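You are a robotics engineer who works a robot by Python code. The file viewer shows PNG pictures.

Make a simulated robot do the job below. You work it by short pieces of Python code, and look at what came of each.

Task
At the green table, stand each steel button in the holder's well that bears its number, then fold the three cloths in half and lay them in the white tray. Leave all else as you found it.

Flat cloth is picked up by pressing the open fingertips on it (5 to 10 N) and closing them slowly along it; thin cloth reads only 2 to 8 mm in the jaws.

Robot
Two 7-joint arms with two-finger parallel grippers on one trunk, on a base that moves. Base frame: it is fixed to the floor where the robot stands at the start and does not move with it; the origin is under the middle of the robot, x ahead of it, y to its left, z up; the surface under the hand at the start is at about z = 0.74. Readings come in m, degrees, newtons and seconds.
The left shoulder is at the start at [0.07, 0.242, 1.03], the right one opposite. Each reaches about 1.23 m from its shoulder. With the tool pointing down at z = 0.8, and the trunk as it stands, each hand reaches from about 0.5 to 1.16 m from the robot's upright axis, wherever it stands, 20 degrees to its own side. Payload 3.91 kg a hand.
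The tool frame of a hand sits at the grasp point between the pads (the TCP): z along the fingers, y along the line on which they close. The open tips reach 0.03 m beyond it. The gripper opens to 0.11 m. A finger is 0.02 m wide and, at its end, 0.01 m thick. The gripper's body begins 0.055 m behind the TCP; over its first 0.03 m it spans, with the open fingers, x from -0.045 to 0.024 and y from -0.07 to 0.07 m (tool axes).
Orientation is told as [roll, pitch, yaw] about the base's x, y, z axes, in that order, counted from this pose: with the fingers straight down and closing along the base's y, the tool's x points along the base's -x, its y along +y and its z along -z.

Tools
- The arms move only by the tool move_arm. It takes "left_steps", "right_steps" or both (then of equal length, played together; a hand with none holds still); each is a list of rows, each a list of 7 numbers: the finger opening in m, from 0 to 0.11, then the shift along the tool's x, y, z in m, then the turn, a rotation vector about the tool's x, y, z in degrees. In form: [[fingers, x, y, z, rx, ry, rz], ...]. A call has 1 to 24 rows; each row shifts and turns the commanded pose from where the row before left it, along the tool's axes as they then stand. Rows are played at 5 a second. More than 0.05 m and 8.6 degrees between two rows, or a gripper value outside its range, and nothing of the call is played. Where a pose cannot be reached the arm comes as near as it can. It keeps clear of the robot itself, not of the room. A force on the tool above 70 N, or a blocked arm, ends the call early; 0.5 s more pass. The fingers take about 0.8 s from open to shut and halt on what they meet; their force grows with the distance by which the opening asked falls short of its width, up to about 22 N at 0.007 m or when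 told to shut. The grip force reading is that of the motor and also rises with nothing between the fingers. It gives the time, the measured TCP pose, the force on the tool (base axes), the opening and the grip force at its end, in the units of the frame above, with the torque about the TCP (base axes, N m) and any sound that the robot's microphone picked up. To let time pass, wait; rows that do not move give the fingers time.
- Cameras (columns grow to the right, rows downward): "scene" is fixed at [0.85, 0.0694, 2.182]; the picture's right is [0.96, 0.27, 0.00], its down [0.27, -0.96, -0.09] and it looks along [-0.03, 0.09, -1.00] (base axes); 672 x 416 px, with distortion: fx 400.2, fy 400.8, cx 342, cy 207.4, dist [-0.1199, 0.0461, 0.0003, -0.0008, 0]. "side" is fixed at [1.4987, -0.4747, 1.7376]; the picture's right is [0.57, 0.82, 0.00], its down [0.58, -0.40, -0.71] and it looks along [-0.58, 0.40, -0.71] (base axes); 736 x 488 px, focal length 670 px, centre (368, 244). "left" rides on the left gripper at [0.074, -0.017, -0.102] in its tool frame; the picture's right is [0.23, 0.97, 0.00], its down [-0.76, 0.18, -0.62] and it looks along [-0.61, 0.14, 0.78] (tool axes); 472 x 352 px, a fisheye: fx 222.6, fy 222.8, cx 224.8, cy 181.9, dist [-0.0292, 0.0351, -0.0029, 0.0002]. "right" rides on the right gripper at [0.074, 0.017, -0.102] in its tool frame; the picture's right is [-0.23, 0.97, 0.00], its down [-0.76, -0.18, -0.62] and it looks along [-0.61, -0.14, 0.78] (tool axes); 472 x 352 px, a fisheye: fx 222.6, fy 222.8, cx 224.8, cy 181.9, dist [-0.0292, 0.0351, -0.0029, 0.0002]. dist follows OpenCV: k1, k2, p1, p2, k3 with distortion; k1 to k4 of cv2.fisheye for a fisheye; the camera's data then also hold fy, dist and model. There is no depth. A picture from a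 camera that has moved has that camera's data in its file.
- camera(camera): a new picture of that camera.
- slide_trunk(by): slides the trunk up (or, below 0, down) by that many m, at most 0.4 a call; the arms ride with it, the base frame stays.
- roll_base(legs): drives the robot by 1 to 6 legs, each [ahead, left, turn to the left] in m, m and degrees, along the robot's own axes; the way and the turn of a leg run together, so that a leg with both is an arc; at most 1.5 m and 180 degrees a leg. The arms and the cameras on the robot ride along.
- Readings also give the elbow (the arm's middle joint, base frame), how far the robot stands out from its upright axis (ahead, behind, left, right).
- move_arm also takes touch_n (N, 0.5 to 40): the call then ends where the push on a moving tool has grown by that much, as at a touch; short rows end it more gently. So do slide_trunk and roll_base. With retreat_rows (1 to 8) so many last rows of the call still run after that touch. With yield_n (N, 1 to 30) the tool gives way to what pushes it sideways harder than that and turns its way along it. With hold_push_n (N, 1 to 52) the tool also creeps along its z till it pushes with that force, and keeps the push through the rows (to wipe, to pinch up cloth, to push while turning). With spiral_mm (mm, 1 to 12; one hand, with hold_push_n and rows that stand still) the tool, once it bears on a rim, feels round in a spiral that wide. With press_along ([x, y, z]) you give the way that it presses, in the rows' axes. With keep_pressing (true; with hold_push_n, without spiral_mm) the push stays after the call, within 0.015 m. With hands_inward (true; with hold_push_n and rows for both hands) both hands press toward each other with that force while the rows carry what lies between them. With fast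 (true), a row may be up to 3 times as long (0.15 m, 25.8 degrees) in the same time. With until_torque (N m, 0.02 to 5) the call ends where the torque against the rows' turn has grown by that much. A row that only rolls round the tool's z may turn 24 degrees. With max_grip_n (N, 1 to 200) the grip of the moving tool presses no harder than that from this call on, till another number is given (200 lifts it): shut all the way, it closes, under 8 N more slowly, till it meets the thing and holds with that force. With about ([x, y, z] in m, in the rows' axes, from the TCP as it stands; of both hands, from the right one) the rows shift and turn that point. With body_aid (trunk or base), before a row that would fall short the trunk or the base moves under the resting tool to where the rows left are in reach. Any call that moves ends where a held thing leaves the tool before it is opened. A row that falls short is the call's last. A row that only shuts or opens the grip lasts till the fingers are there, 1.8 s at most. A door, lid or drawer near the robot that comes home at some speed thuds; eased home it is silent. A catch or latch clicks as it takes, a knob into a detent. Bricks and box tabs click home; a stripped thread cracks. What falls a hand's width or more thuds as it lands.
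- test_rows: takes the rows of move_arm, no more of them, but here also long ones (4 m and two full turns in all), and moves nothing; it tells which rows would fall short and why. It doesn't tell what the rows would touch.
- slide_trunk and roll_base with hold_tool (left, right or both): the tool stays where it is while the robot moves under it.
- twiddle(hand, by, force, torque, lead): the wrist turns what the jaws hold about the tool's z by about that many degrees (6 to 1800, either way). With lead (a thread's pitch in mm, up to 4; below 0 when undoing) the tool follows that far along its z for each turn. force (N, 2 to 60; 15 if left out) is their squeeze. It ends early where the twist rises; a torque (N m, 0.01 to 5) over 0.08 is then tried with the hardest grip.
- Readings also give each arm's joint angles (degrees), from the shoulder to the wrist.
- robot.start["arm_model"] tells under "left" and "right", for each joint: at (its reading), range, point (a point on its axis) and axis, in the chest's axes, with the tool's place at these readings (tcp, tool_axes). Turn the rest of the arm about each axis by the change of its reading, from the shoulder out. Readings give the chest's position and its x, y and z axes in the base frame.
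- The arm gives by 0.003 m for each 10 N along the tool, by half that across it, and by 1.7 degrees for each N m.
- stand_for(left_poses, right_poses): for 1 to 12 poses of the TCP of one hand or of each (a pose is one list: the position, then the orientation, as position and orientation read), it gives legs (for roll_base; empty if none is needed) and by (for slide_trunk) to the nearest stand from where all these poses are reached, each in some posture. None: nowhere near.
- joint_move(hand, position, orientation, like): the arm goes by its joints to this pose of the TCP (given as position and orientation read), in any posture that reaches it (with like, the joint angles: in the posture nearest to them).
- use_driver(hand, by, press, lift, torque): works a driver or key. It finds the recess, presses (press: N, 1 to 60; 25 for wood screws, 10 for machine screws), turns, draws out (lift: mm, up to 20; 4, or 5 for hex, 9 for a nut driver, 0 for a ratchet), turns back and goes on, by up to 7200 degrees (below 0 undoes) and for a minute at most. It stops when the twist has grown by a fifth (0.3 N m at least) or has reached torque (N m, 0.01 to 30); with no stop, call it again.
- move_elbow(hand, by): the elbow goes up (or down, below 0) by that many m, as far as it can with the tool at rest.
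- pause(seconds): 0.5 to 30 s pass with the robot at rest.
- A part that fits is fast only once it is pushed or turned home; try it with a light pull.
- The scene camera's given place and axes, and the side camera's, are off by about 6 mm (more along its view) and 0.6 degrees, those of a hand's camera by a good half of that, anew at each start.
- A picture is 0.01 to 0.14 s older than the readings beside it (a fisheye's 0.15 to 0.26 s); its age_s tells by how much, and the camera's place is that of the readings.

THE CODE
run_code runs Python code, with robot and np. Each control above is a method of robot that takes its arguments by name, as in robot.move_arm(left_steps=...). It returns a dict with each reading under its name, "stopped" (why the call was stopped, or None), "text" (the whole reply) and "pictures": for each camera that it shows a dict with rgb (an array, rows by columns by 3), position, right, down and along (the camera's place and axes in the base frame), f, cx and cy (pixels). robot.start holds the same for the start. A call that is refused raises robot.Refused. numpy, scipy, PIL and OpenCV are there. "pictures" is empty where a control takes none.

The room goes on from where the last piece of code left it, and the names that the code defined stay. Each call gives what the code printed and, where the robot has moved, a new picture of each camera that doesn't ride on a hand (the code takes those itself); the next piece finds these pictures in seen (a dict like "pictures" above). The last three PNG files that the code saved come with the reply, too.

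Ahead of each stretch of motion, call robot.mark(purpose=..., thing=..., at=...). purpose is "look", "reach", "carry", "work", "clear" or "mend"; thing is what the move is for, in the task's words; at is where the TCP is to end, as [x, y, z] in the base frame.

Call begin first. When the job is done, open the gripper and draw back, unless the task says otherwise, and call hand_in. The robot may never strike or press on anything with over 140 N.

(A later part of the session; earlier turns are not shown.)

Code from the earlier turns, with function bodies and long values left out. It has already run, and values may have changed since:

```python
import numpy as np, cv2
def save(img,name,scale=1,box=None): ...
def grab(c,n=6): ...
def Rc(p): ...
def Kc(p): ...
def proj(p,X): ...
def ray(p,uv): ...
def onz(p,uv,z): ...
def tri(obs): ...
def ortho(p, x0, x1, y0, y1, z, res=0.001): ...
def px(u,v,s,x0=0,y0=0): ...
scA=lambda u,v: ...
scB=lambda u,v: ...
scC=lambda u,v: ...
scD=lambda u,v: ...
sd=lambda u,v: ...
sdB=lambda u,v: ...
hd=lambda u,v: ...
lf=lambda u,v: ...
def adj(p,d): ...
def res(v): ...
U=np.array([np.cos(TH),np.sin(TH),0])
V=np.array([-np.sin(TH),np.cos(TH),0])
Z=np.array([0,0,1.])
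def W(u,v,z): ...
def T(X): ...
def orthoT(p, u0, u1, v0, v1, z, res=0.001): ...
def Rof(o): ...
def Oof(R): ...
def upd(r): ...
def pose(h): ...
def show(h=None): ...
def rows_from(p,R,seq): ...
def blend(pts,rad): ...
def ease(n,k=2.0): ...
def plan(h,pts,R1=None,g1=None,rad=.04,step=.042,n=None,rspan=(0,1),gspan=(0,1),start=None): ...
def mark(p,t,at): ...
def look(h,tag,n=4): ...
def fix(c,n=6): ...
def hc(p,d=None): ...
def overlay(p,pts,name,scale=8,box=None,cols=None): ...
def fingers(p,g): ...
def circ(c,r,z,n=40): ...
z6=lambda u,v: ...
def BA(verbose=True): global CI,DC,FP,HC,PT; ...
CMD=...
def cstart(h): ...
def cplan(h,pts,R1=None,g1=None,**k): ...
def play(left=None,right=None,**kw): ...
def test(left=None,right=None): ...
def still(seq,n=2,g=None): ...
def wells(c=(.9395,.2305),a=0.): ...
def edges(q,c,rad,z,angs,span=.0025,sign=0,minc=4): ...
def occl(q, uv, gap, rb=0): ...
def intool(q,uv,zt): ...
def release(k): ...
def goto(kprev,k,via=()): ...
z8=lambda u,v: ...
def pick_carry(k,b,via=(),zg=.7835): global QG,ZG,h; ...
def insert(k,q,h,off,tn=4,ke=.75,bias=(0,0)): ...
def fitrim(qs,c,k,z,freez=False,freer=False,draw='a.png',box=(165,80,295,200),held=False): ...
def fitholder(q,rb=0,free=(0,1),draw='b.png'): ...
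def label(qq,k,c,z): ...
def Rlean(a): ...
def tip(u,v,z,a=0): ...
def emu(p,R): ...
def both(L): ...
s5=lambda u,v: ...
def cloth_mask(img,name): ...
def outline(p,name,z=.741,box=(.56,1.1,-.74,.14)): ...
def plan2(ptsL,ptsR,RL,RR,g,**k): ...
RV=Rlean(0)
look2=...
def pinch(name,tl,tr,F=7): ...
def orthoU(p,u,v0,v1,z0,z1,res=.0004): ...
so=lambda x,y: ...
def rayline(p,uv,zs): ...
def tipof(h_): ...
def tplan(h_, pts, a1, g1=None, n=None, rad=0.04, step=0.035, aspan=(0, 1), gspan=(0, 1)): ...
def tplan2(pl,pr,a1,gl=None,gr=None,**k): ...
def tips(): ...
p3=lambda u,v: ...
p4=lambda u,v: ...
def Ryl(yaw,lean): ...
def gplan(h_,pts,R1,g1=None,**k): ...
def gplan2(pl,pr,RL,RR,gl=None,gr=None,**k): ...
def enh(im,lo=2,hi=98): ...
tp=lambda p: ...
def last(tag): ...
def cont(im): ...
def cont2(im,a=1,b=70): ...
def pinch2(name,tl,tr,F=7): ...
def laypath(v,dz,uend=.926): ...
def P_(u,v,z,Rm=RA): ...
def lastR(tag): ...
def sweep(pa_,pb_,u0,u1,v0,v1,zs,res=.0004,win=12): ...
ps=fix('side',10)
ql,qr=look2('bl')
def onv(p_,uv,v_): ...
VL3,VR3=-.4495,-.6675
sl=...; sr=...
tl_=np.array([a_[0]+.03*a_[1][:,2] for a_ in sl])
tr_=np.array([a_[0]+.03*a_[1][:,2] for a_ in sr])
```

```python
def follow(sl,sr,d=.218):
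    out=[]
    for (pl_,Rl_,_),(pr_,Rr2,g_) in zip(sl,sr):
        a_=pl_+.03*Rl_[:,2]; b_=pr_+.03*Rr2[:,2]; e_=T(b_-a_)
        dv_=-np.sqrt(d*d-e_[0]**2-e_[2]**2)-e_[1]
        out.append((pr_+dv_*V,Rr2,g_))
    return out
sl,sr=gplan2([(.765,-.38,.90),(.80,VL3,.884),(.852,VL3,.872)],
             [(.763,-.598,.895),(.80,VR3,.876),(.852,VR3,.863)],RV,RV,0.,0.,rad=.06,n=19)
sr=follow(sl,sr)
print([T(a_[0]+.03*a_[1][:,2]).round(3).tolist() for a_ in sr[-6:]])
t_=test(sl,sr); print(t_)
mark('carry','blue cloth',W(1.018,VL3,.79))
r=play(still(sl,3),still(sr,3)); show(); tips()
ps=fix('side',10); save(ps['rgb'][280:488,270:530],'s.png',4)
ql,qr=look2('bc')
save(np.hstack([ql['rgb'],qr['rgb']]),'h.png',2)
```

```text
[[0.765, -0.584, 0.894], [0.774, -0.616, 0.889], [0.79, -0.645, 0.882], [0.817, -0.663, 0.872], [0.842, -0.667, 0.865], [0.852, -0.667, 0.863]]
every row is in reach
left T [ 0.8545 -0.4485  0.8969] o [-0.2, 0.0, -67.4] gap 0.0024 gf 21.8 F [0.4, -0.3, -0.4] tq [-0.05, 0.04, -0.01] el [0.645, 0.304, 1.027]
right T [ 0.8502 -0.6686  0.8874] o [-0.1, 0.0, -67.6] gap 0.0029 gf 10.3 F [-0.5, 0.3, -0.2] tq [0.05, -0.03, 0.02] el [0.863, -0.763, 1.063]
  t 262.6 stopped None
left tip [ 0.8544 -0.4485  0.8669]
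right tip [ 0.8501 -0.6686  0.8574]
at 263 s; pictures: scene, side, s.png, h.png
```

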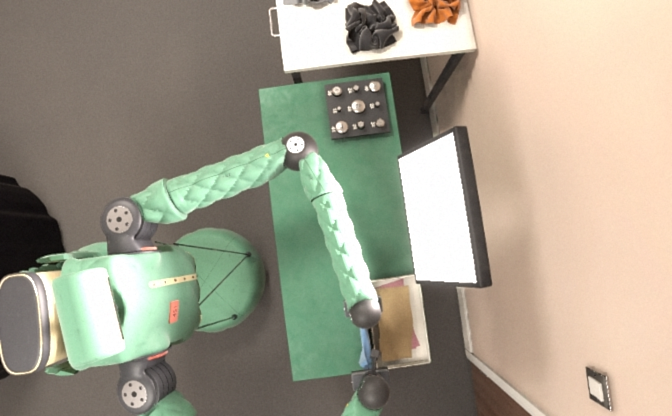

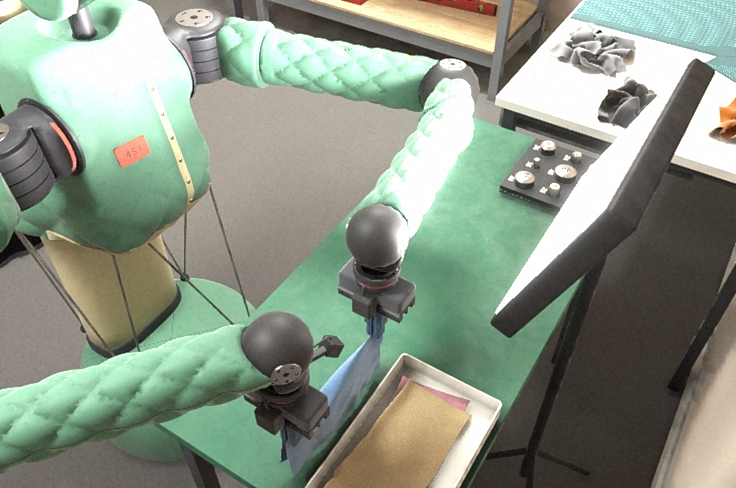

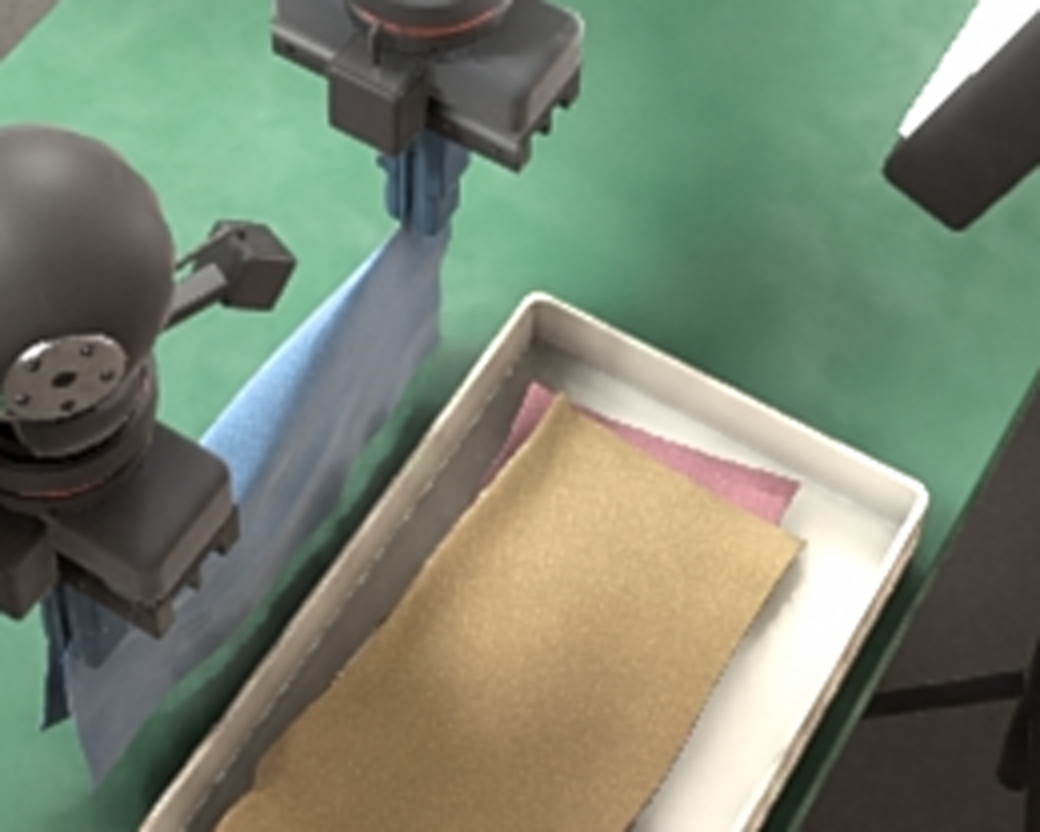

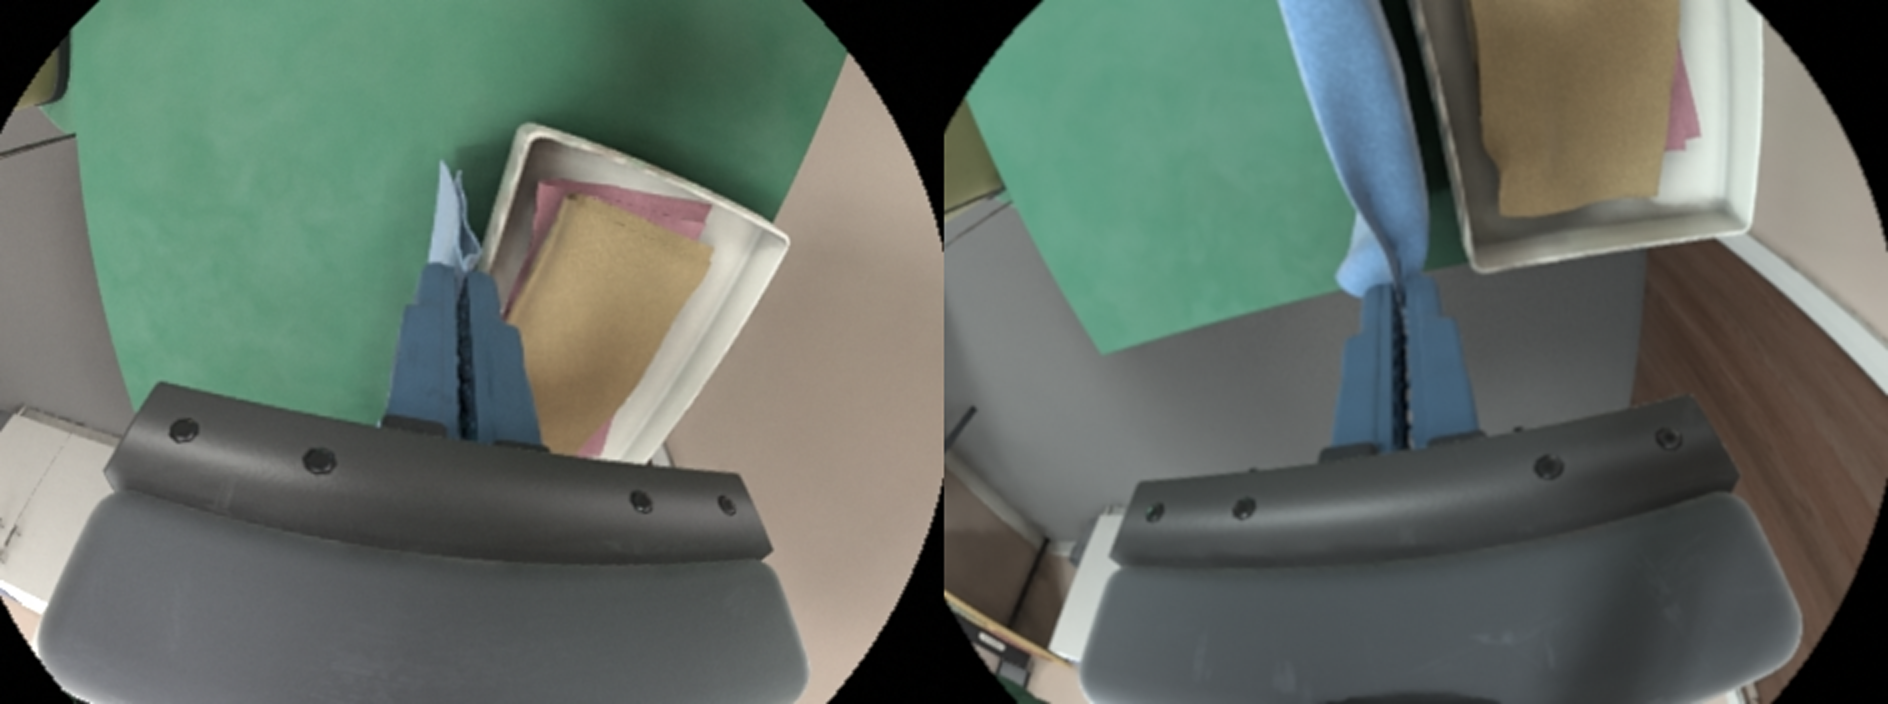

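```python
e_=.004
sl,sr=gplan2([(.905,VL3,.856+e_),(.94,VL3,.835+e_),(.967,VL3,.808+e_),(.99,VL3,.785+e_),(1.026,VL3,.761+e_)],
             [(.905,VR3,.847+e_),(.94,VR3,.827+e_),(.967,VR3,.802+e_),(.99,VR3,.782+e_),(1.026,VR3,.7605+e_)],Rlean(17),Rlean(17),0.,0.,rad=.015,rspan=(.1,.85),n=16)
sr=follow(sl,sr,.2175)
print(test(sl,sr))
mark('carry','blue cloth',sl[-1][0])
r=play(still(sl,3),still(sr,3)); show(); tips()
ql,qr=look2('bd')
save(np.hstack([ql['rgb'],qr['rgb']]),'h.png',2)
pc=fix('scene',10); ps=fix('side',10)
save(np.hstack([orthoT(ps,.85,1.12,-.75,-.35,.757,.0006),orthoT(pc,.85,1.12,-.75,-.35,.757,.0006)]),'t.png')
save(np.vstack([orthoT(ql,.87,1.08,-.72,-.38,.757,.0004),orthoT(qr,.87,1.08,-.72,-.38,.757,.0004)]),'o.png')
```

```text
every row is in reach
left T [ 1.019  -0.4474  0.7881] o [16.6, 0.4, -67.3] gap 0.0024 gf 21.9 F [-0.3, -0.6, -0.3] tq [-0.03, -0.05, -0.02] el [0.666, 0.273, 0.991]
right T [ 1.0155 -0.6678  0.7881] o [16.9, 0.2, -67.4] gap 0.0029 gf 10.7 F [-0.8, 0.5, 0.1] tq [0.03, -0.05, 0.03] el [0.902, -0.692, 1.021]
  t 267.3 stopped None
left tip [ 1.0276 -0.4471  0.7594]
right tip [ 1.0243 -0.6677  0.7594]
at 267 s; pictures: scene, side, h.png, t.png, o.png
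```

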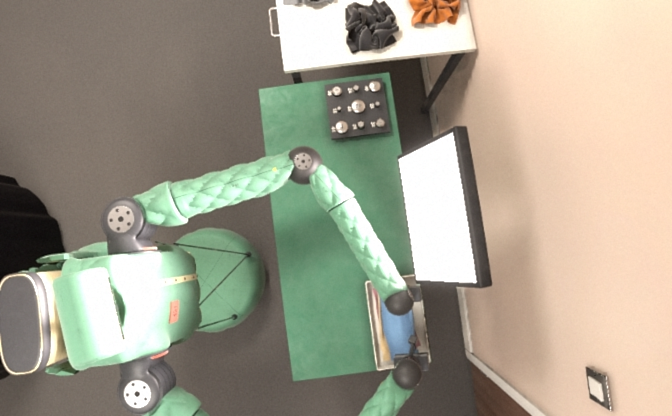

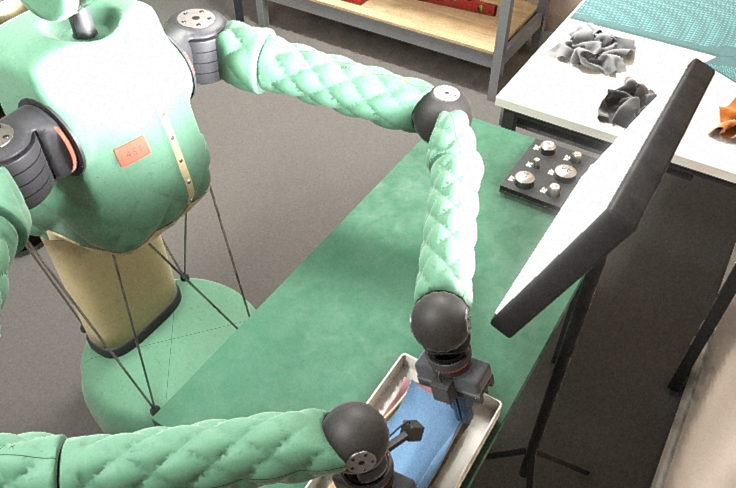

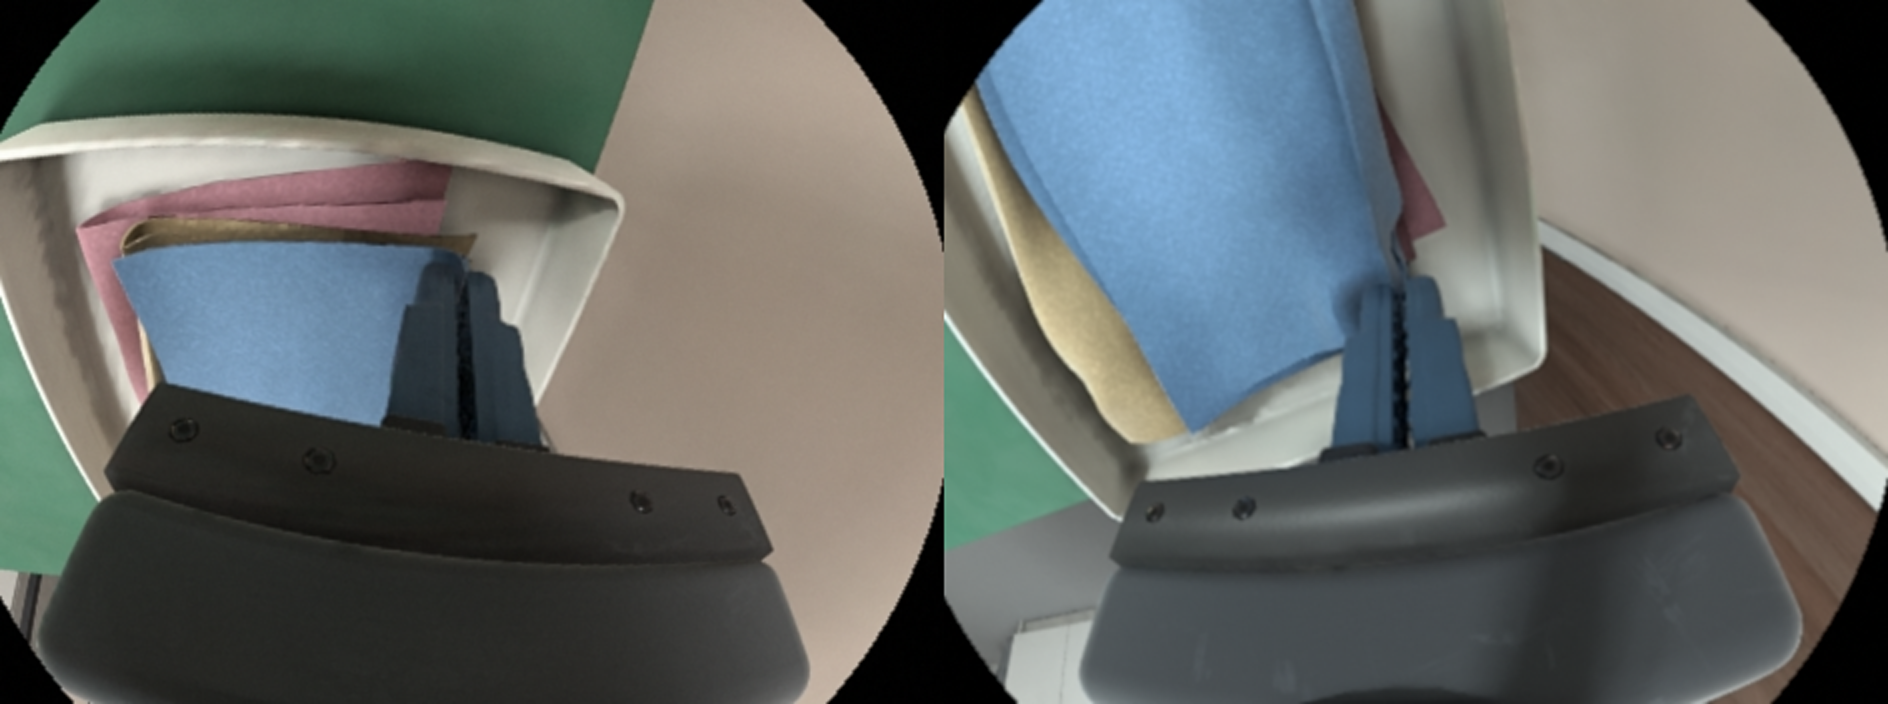

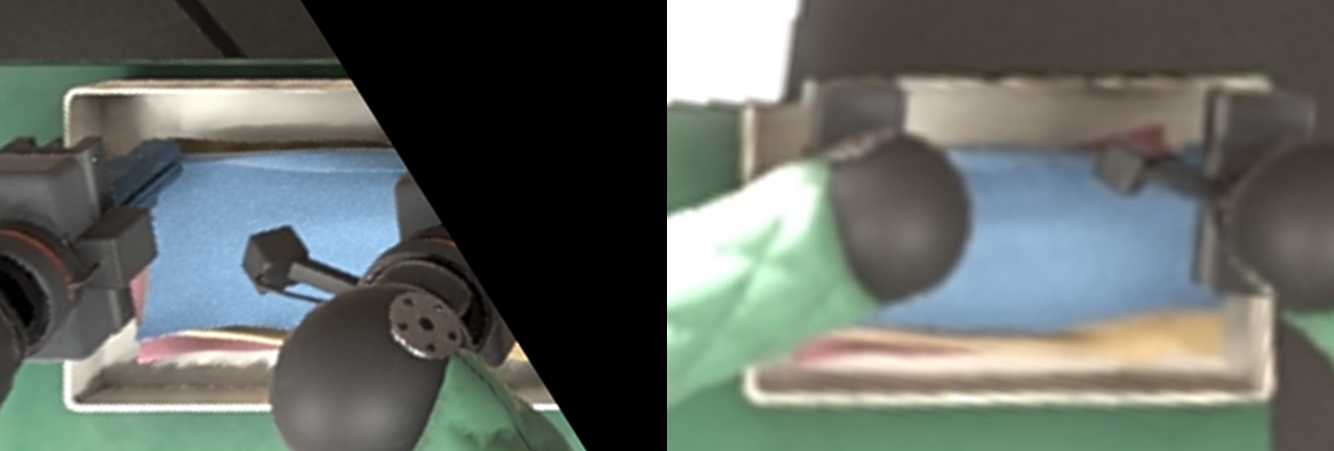

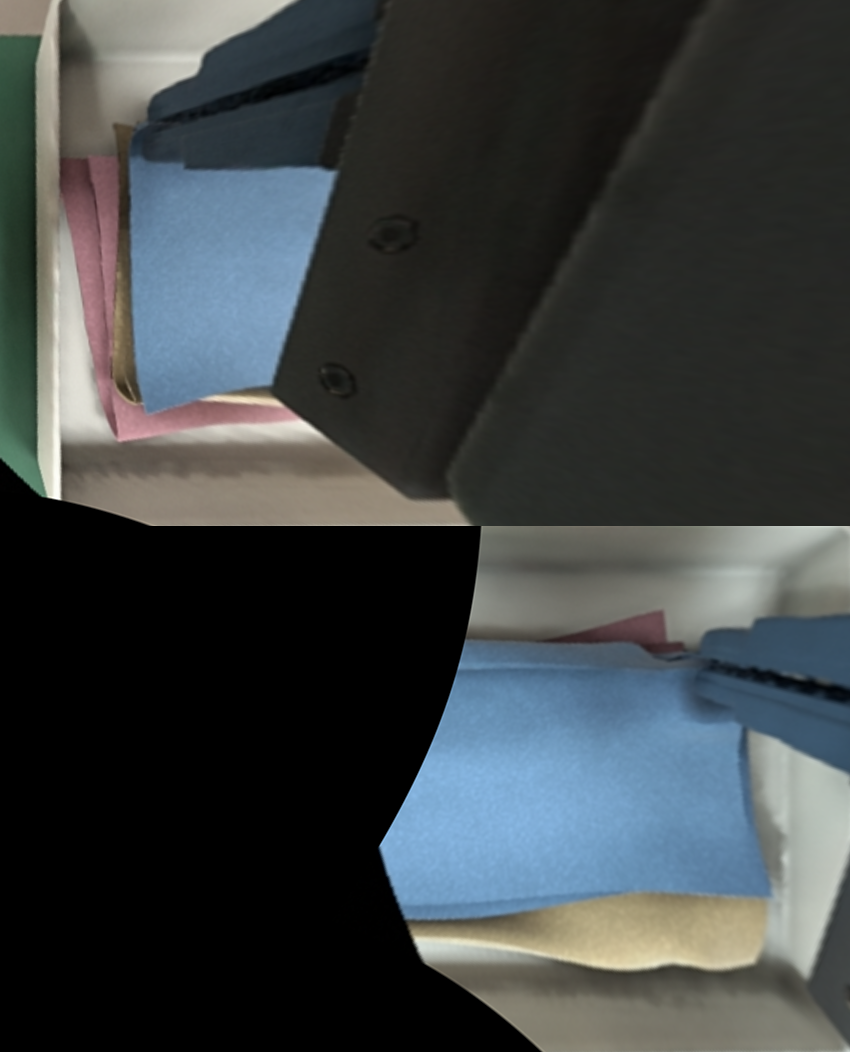

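```python
RB=Rlean(17)
pl0,pr0=CMD['left'][0],CMD['right'][0]
mark('clear','blue cloth',pl0+.05*Z-.012*U)
steps=[(.002,0.,.014),(.004,.001,.028),(.004,.002,.028),(.003,.010,.028),(-.002,.026,.028),(-.008,.043,.028),(-.011,.052,.028)]
sl=[(pl0+a*U+b*Z,RB,g) for a,b,g in steps]; sr=[(pr0+(a+.002)*U+b*Z,RB,g) for a,b,g in steps]
r=play(sl[:3],sr[:3]); show()
qr=hc(look('right','bo',6)); save(enh(qr['rgb'][60:220,140:330]),'r.png',5)
```

```text
left T [ 1.0235 -0.4479  0.7897] o [16.5, 0.4, -67.3] gap 0.0284 gf 0.1 F [-0.4, 0.4, -0.8] tq [-0.03, -0.09, -0.02] el [0.667, 0.271, 0.992]
right T [ 1.0217 -0.6687  0.7894] o [16.8, 0.3, -67.4] gap 0.0279 gf 0.1 F [-0.4, -0.1, -0.4] tq [0.01, -0.09, 0.01] el [0.903, -0.689, 1.021]
  t 268.3 stopped None
at 268 s; pictures: scene, side, r.png
```

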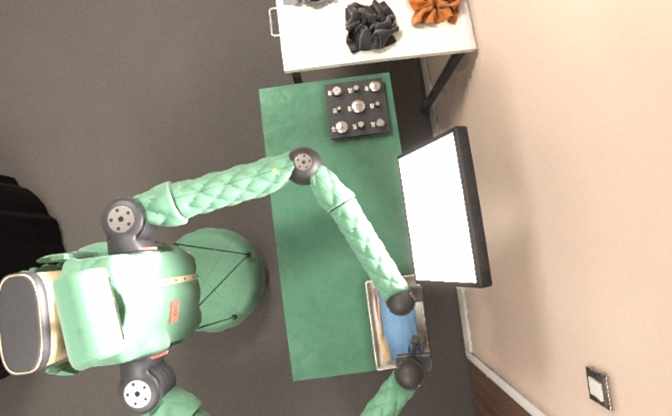

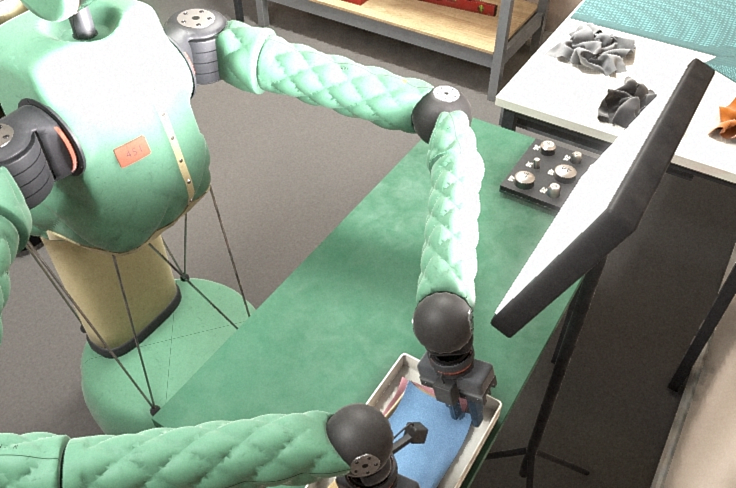

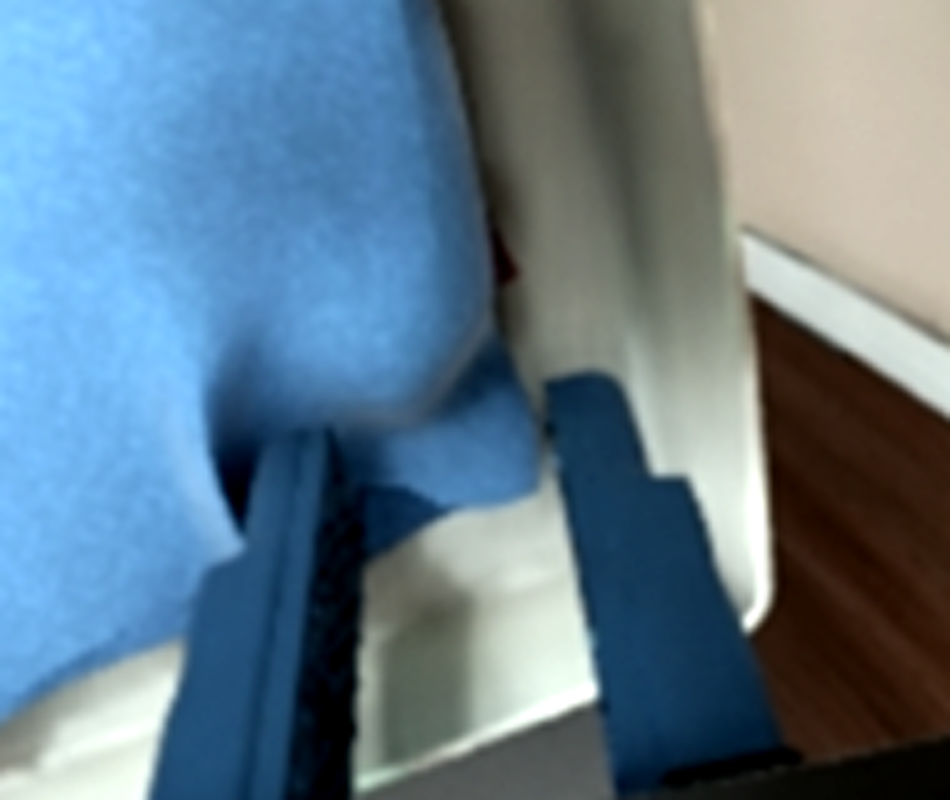

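```python
r=play(still(sl[3:6],2),still(sr[3:6],2)); show(); tips()
ql,qr=look2('be')
save(np.hstack([ql['rgb'],qr['rgb']]),'h.png',2)
save(np.vstack([orthoT(ql,.87,1.08,-.72,-.38,.757,.0004),orthoT(qr,.87,1.08,-.72,-.38,.757,.0004)]),'o.png')
```

```text
left T [ 1.0111 -0.4476  0.8304] o [16.5, 0.4, -67.3] gap 0.0284 gf 0.1 F [-0.7, 0.4, -0.7] tq [-0.05, -0.12, -0.04] el [0.665, 0.277, 1.01]
right T [ 1.0097 -0.6686  0.8306] o [16.8, 0.2, -67.4] gap 0.0279 gf 0.1 F [-0.5, -0.1, -0.3] tq [0.01, -0.09, 0.01] el [0.899, -0.698, 1.036]
  t 269.8 stopped None
left tip [ 1.0196 -0.4474  0.8016]
right tip [ 1.0184 -0.6685  0.8019]
at 270 s; pictures: scene, side, h.png, o.png
```

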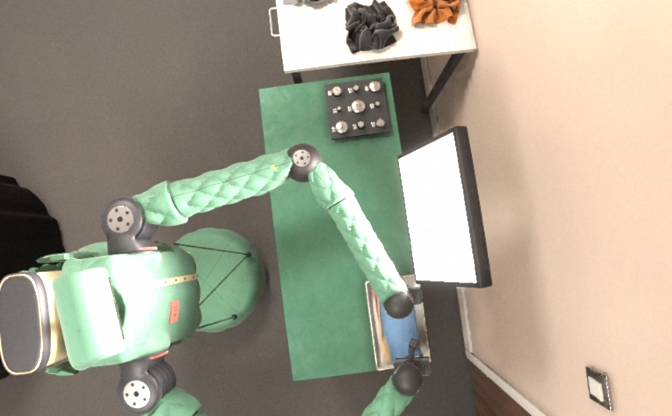

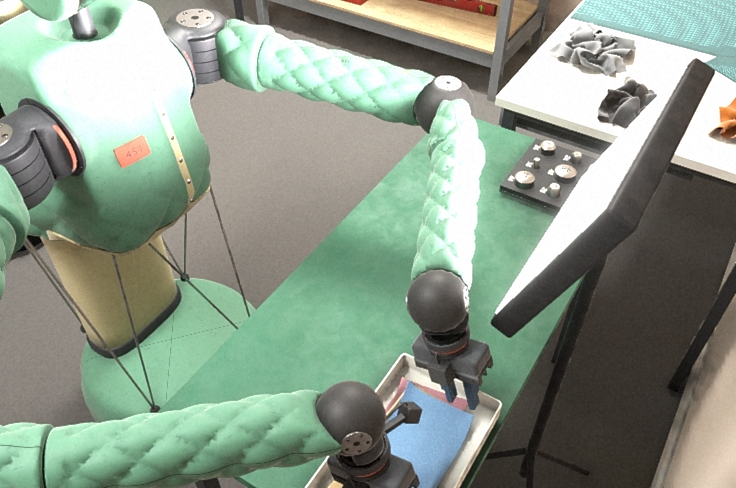

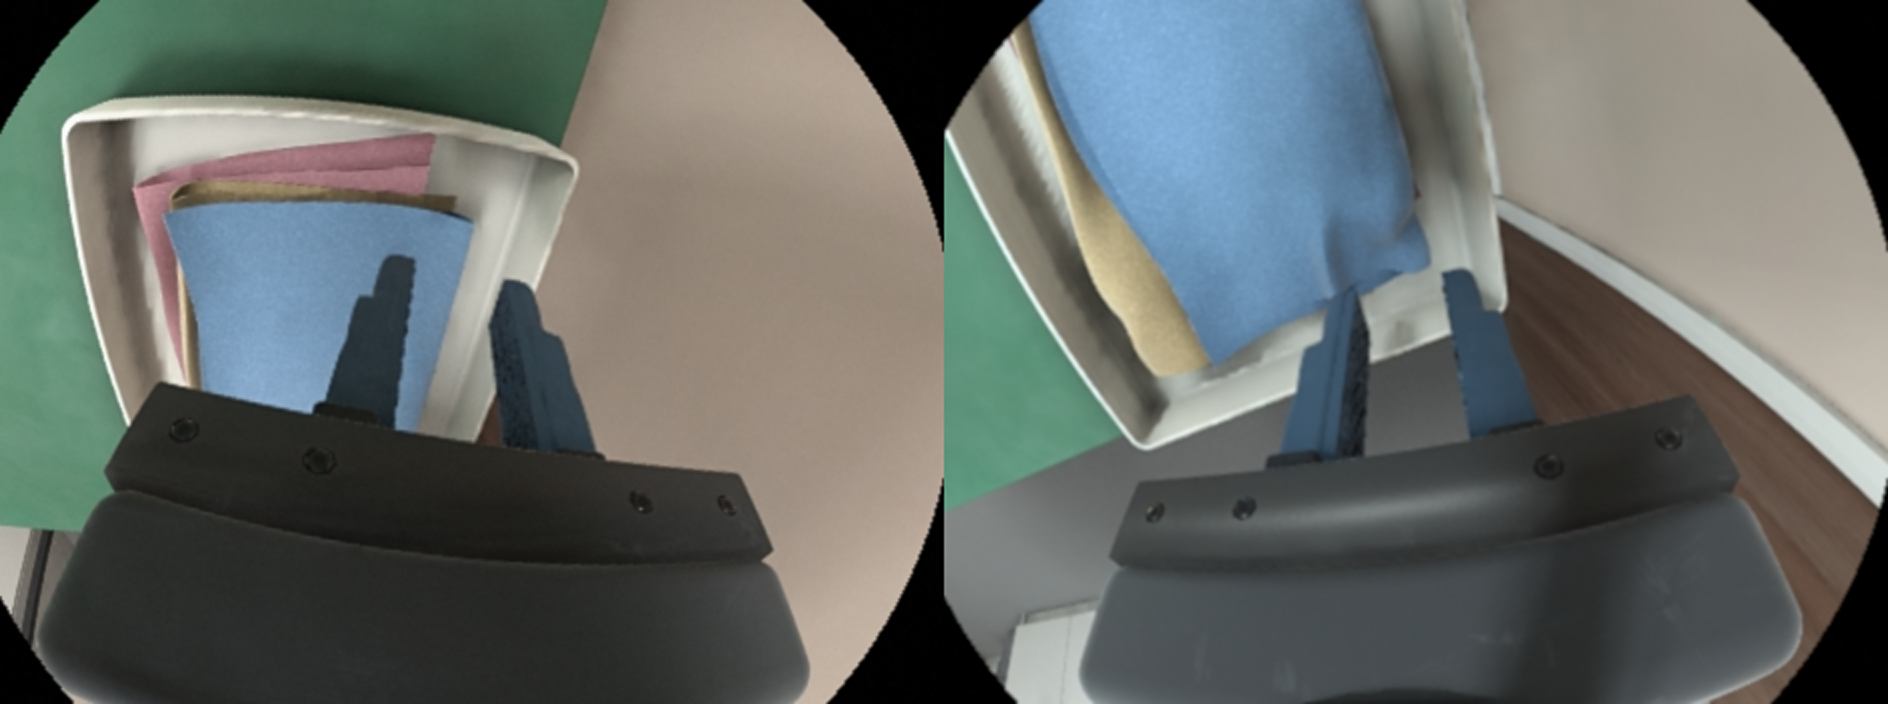

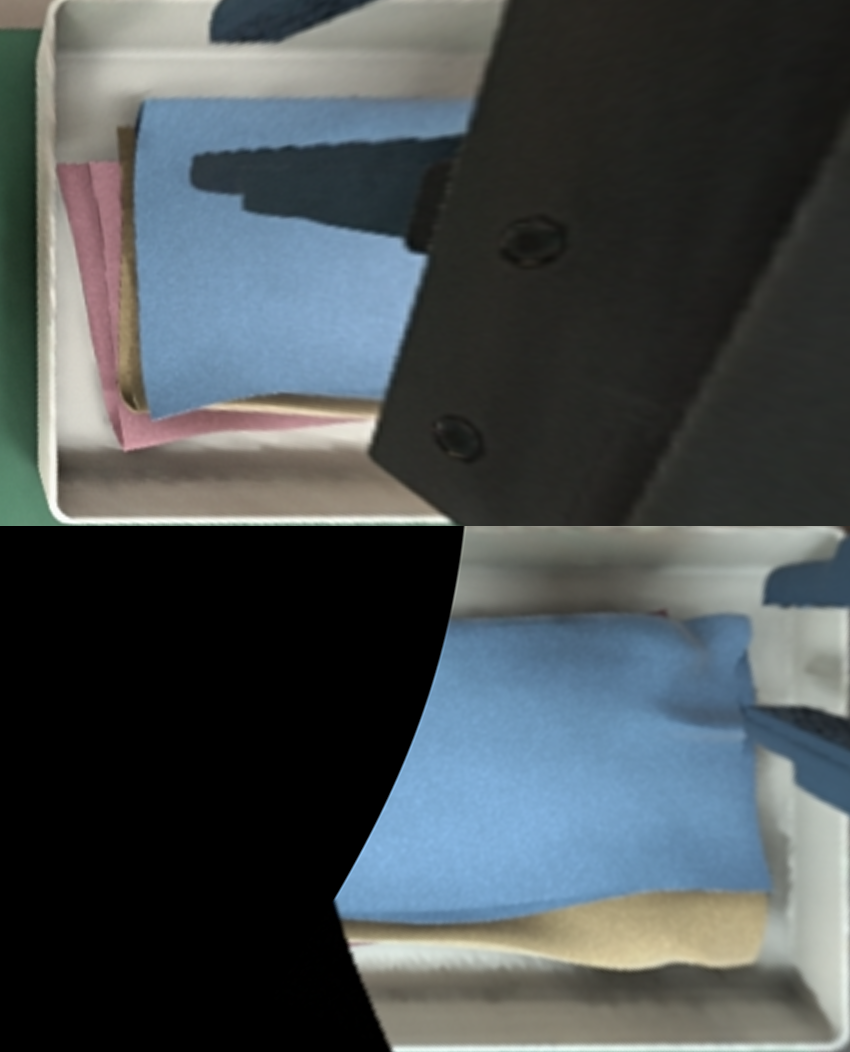

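```python
sl,sr=gplan2([(.88,-.44,.86),(.70,-.30,.92)],[(.88,-.675,.86),(.70,-.68,.92)],RV,RV,.08,.08,rad=.06,rspan=(.25,1),gspan=(.15,.8))
print(len(sl),test(sl,sr))
mark('clear','blue cloth',sl[-1][0])
r=play(still(sl,3),still(sr,3)); show()
ql,qr=look2('fin')
pc=fix('scene',20); ps=fix('side',20)
save(np.hstack([orthoT(ps,.85,1.12,-.75,-.35,.755,.0005),orthoT(pc,.85,1.12,-.75,-.35,.755,.0005)]),'t.png')
save(np.hstack([ql['rgb'],qr['rgb']]),'h.png',2)
save(np.hstack([cv2.resize(ps['rgb'][125:215,490:600],None,fx=7,fy=7,interpolation=cv2.INTER_CUBIC),cv2.resize(pc['rgb'][70:150,315:400],(669,630),interpolation=cv2.INTER_CUBIC)]),'b.png')
```

```text
11 every row is in reach
left T [ 0.7019 -0.3     0.9463] o [-0.1, 0.3, -67.3] gap 0.0804 gf 0.0 F [0.3, 0.3, -0.5] tq [-0.04, 0.05, 0.0] el [0.518, 0.422, 1.052]
right T [ 0.6985 -0.6808  0.9441] o [-0.1, 0.4, -67.4] gap 0.0808 gf 0.0 F [-0.4, 0.0, -0.2] tq [0.01, -0.07, 0.02] el [0.796, -0.848, 1.074]
  t 272.6 stopped None
at 273 s; pictures: scene, side, t.png, h.png, b.png
```

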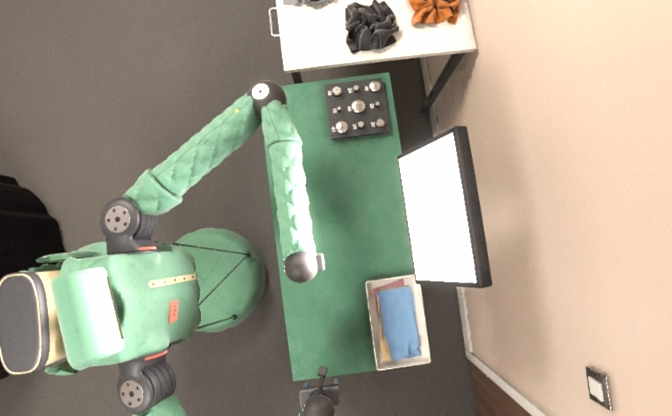

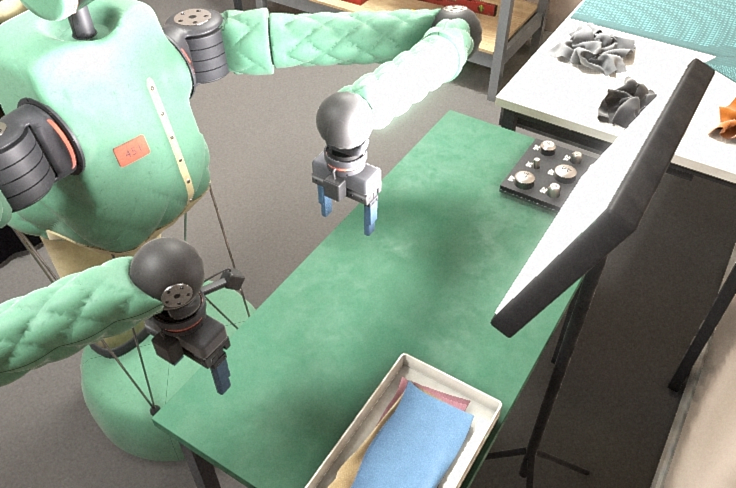

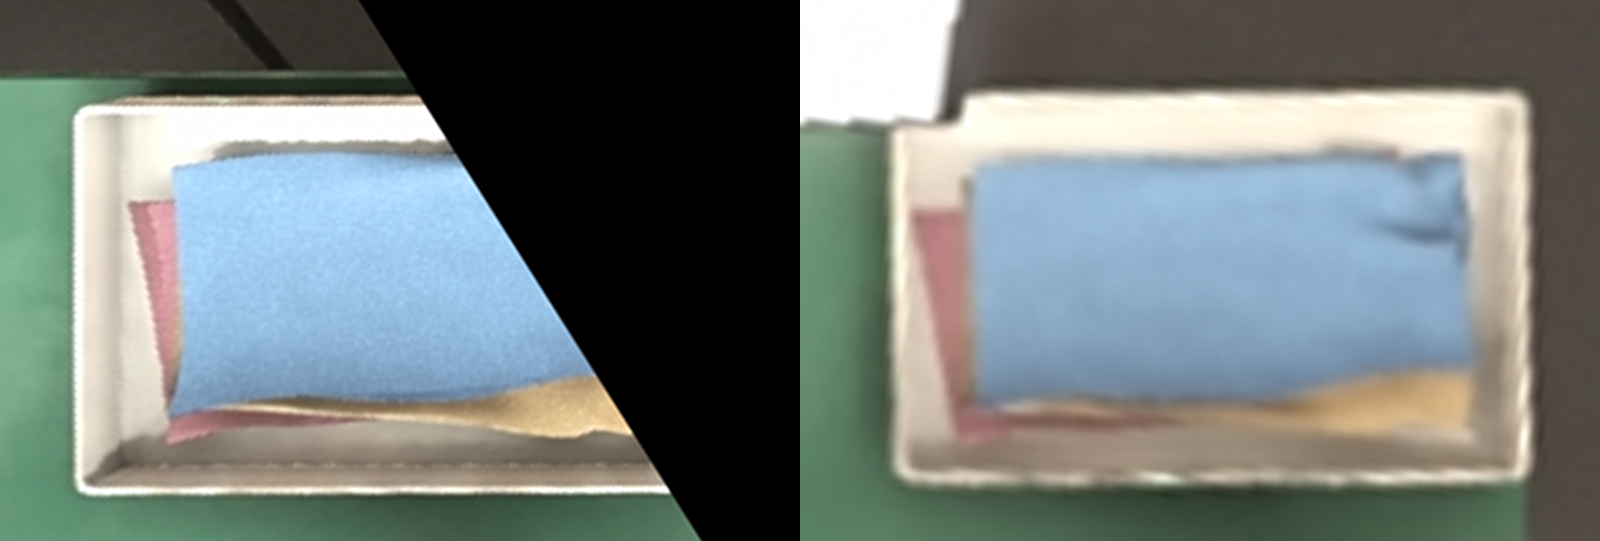

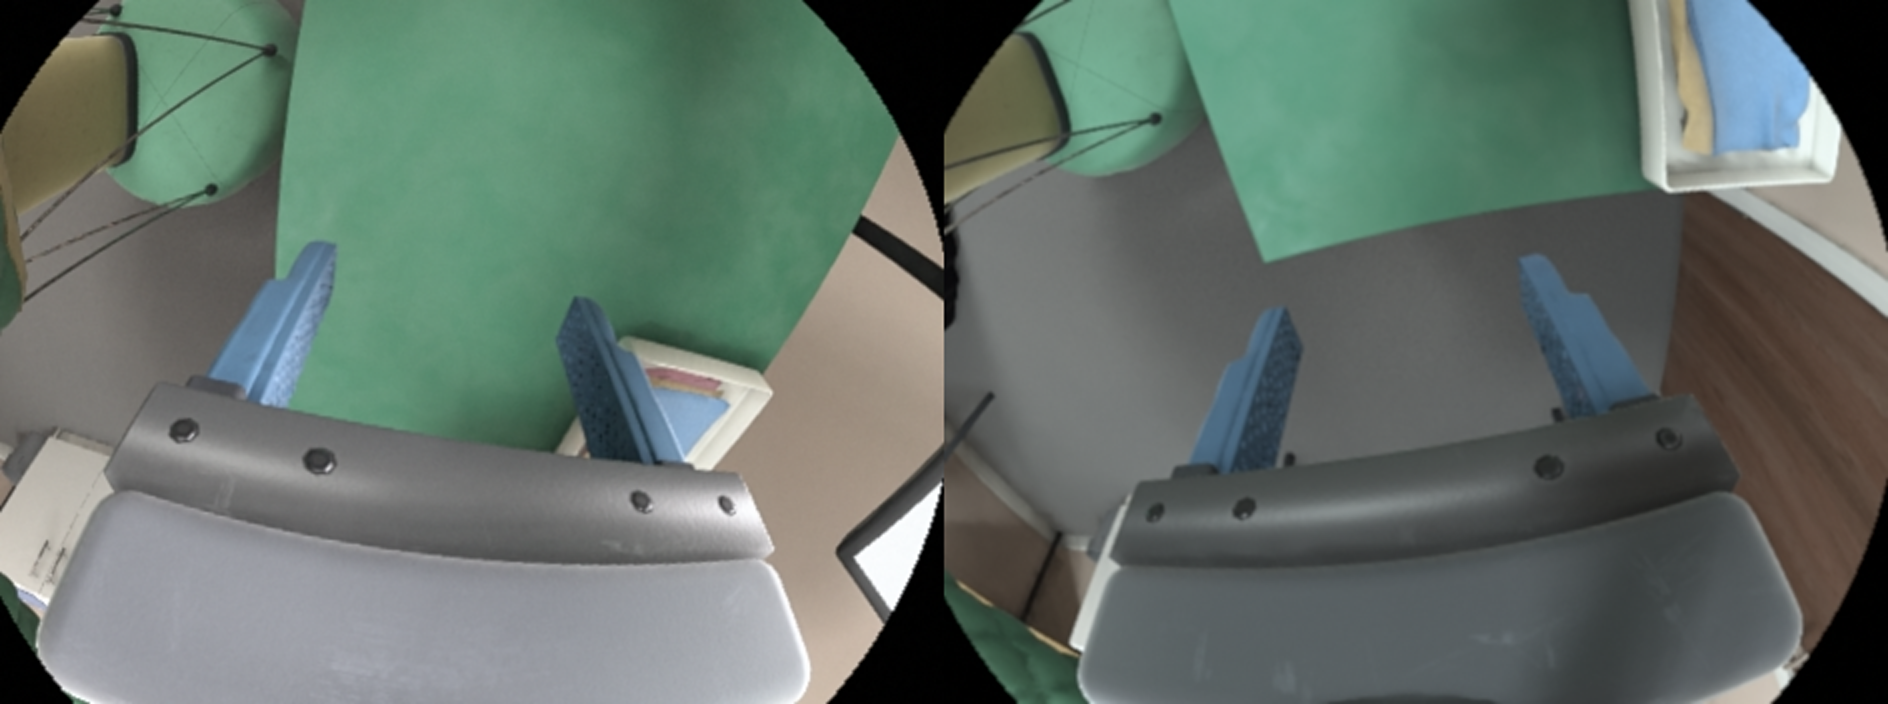

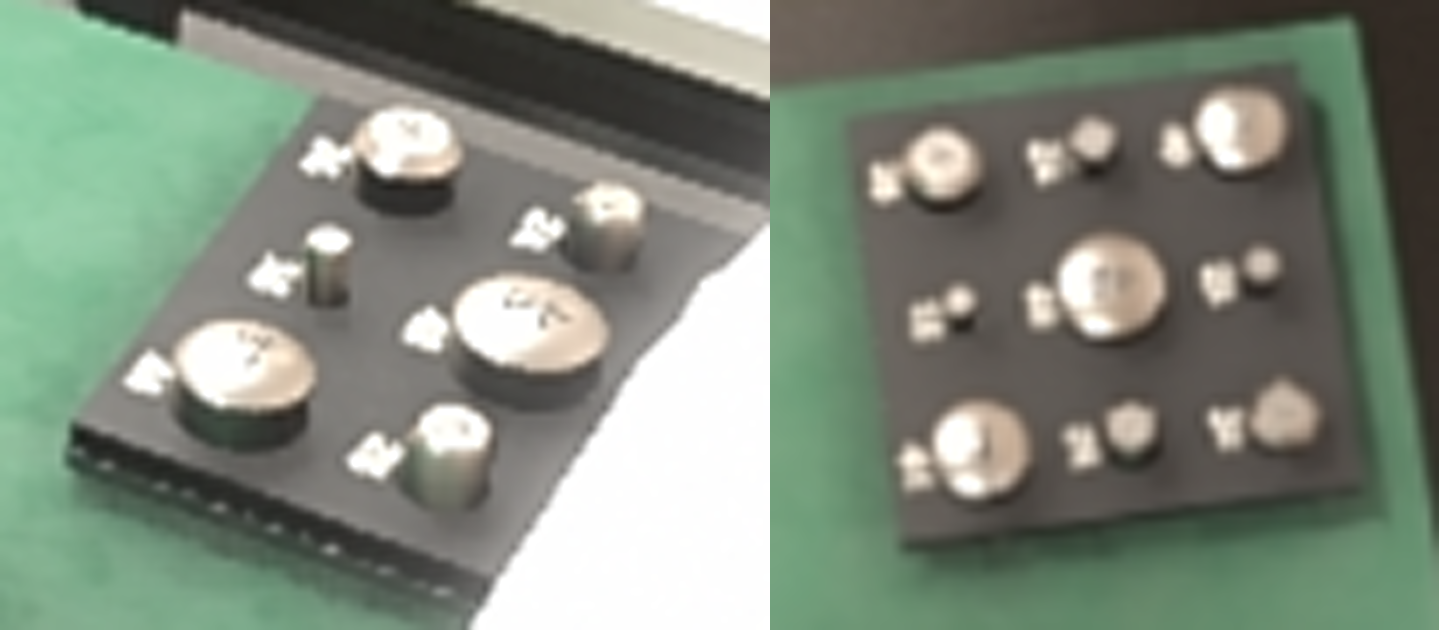

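```python
s0=robot.start['pictures']
save(np.vstack([s0['scene']['rgb'],pc['rgb']]),'c.png',1.7)
save(np.hstack([s0['side']['rgb'],ps['rgb']]),'s.png',1.25)
qr=hc(look('right','fin2',25)); save(enh(qr['rgb'][0:110,335:455]),'r.png',8)
```

```text
at 273 s; pictures: c.png, s.png, r.png
```

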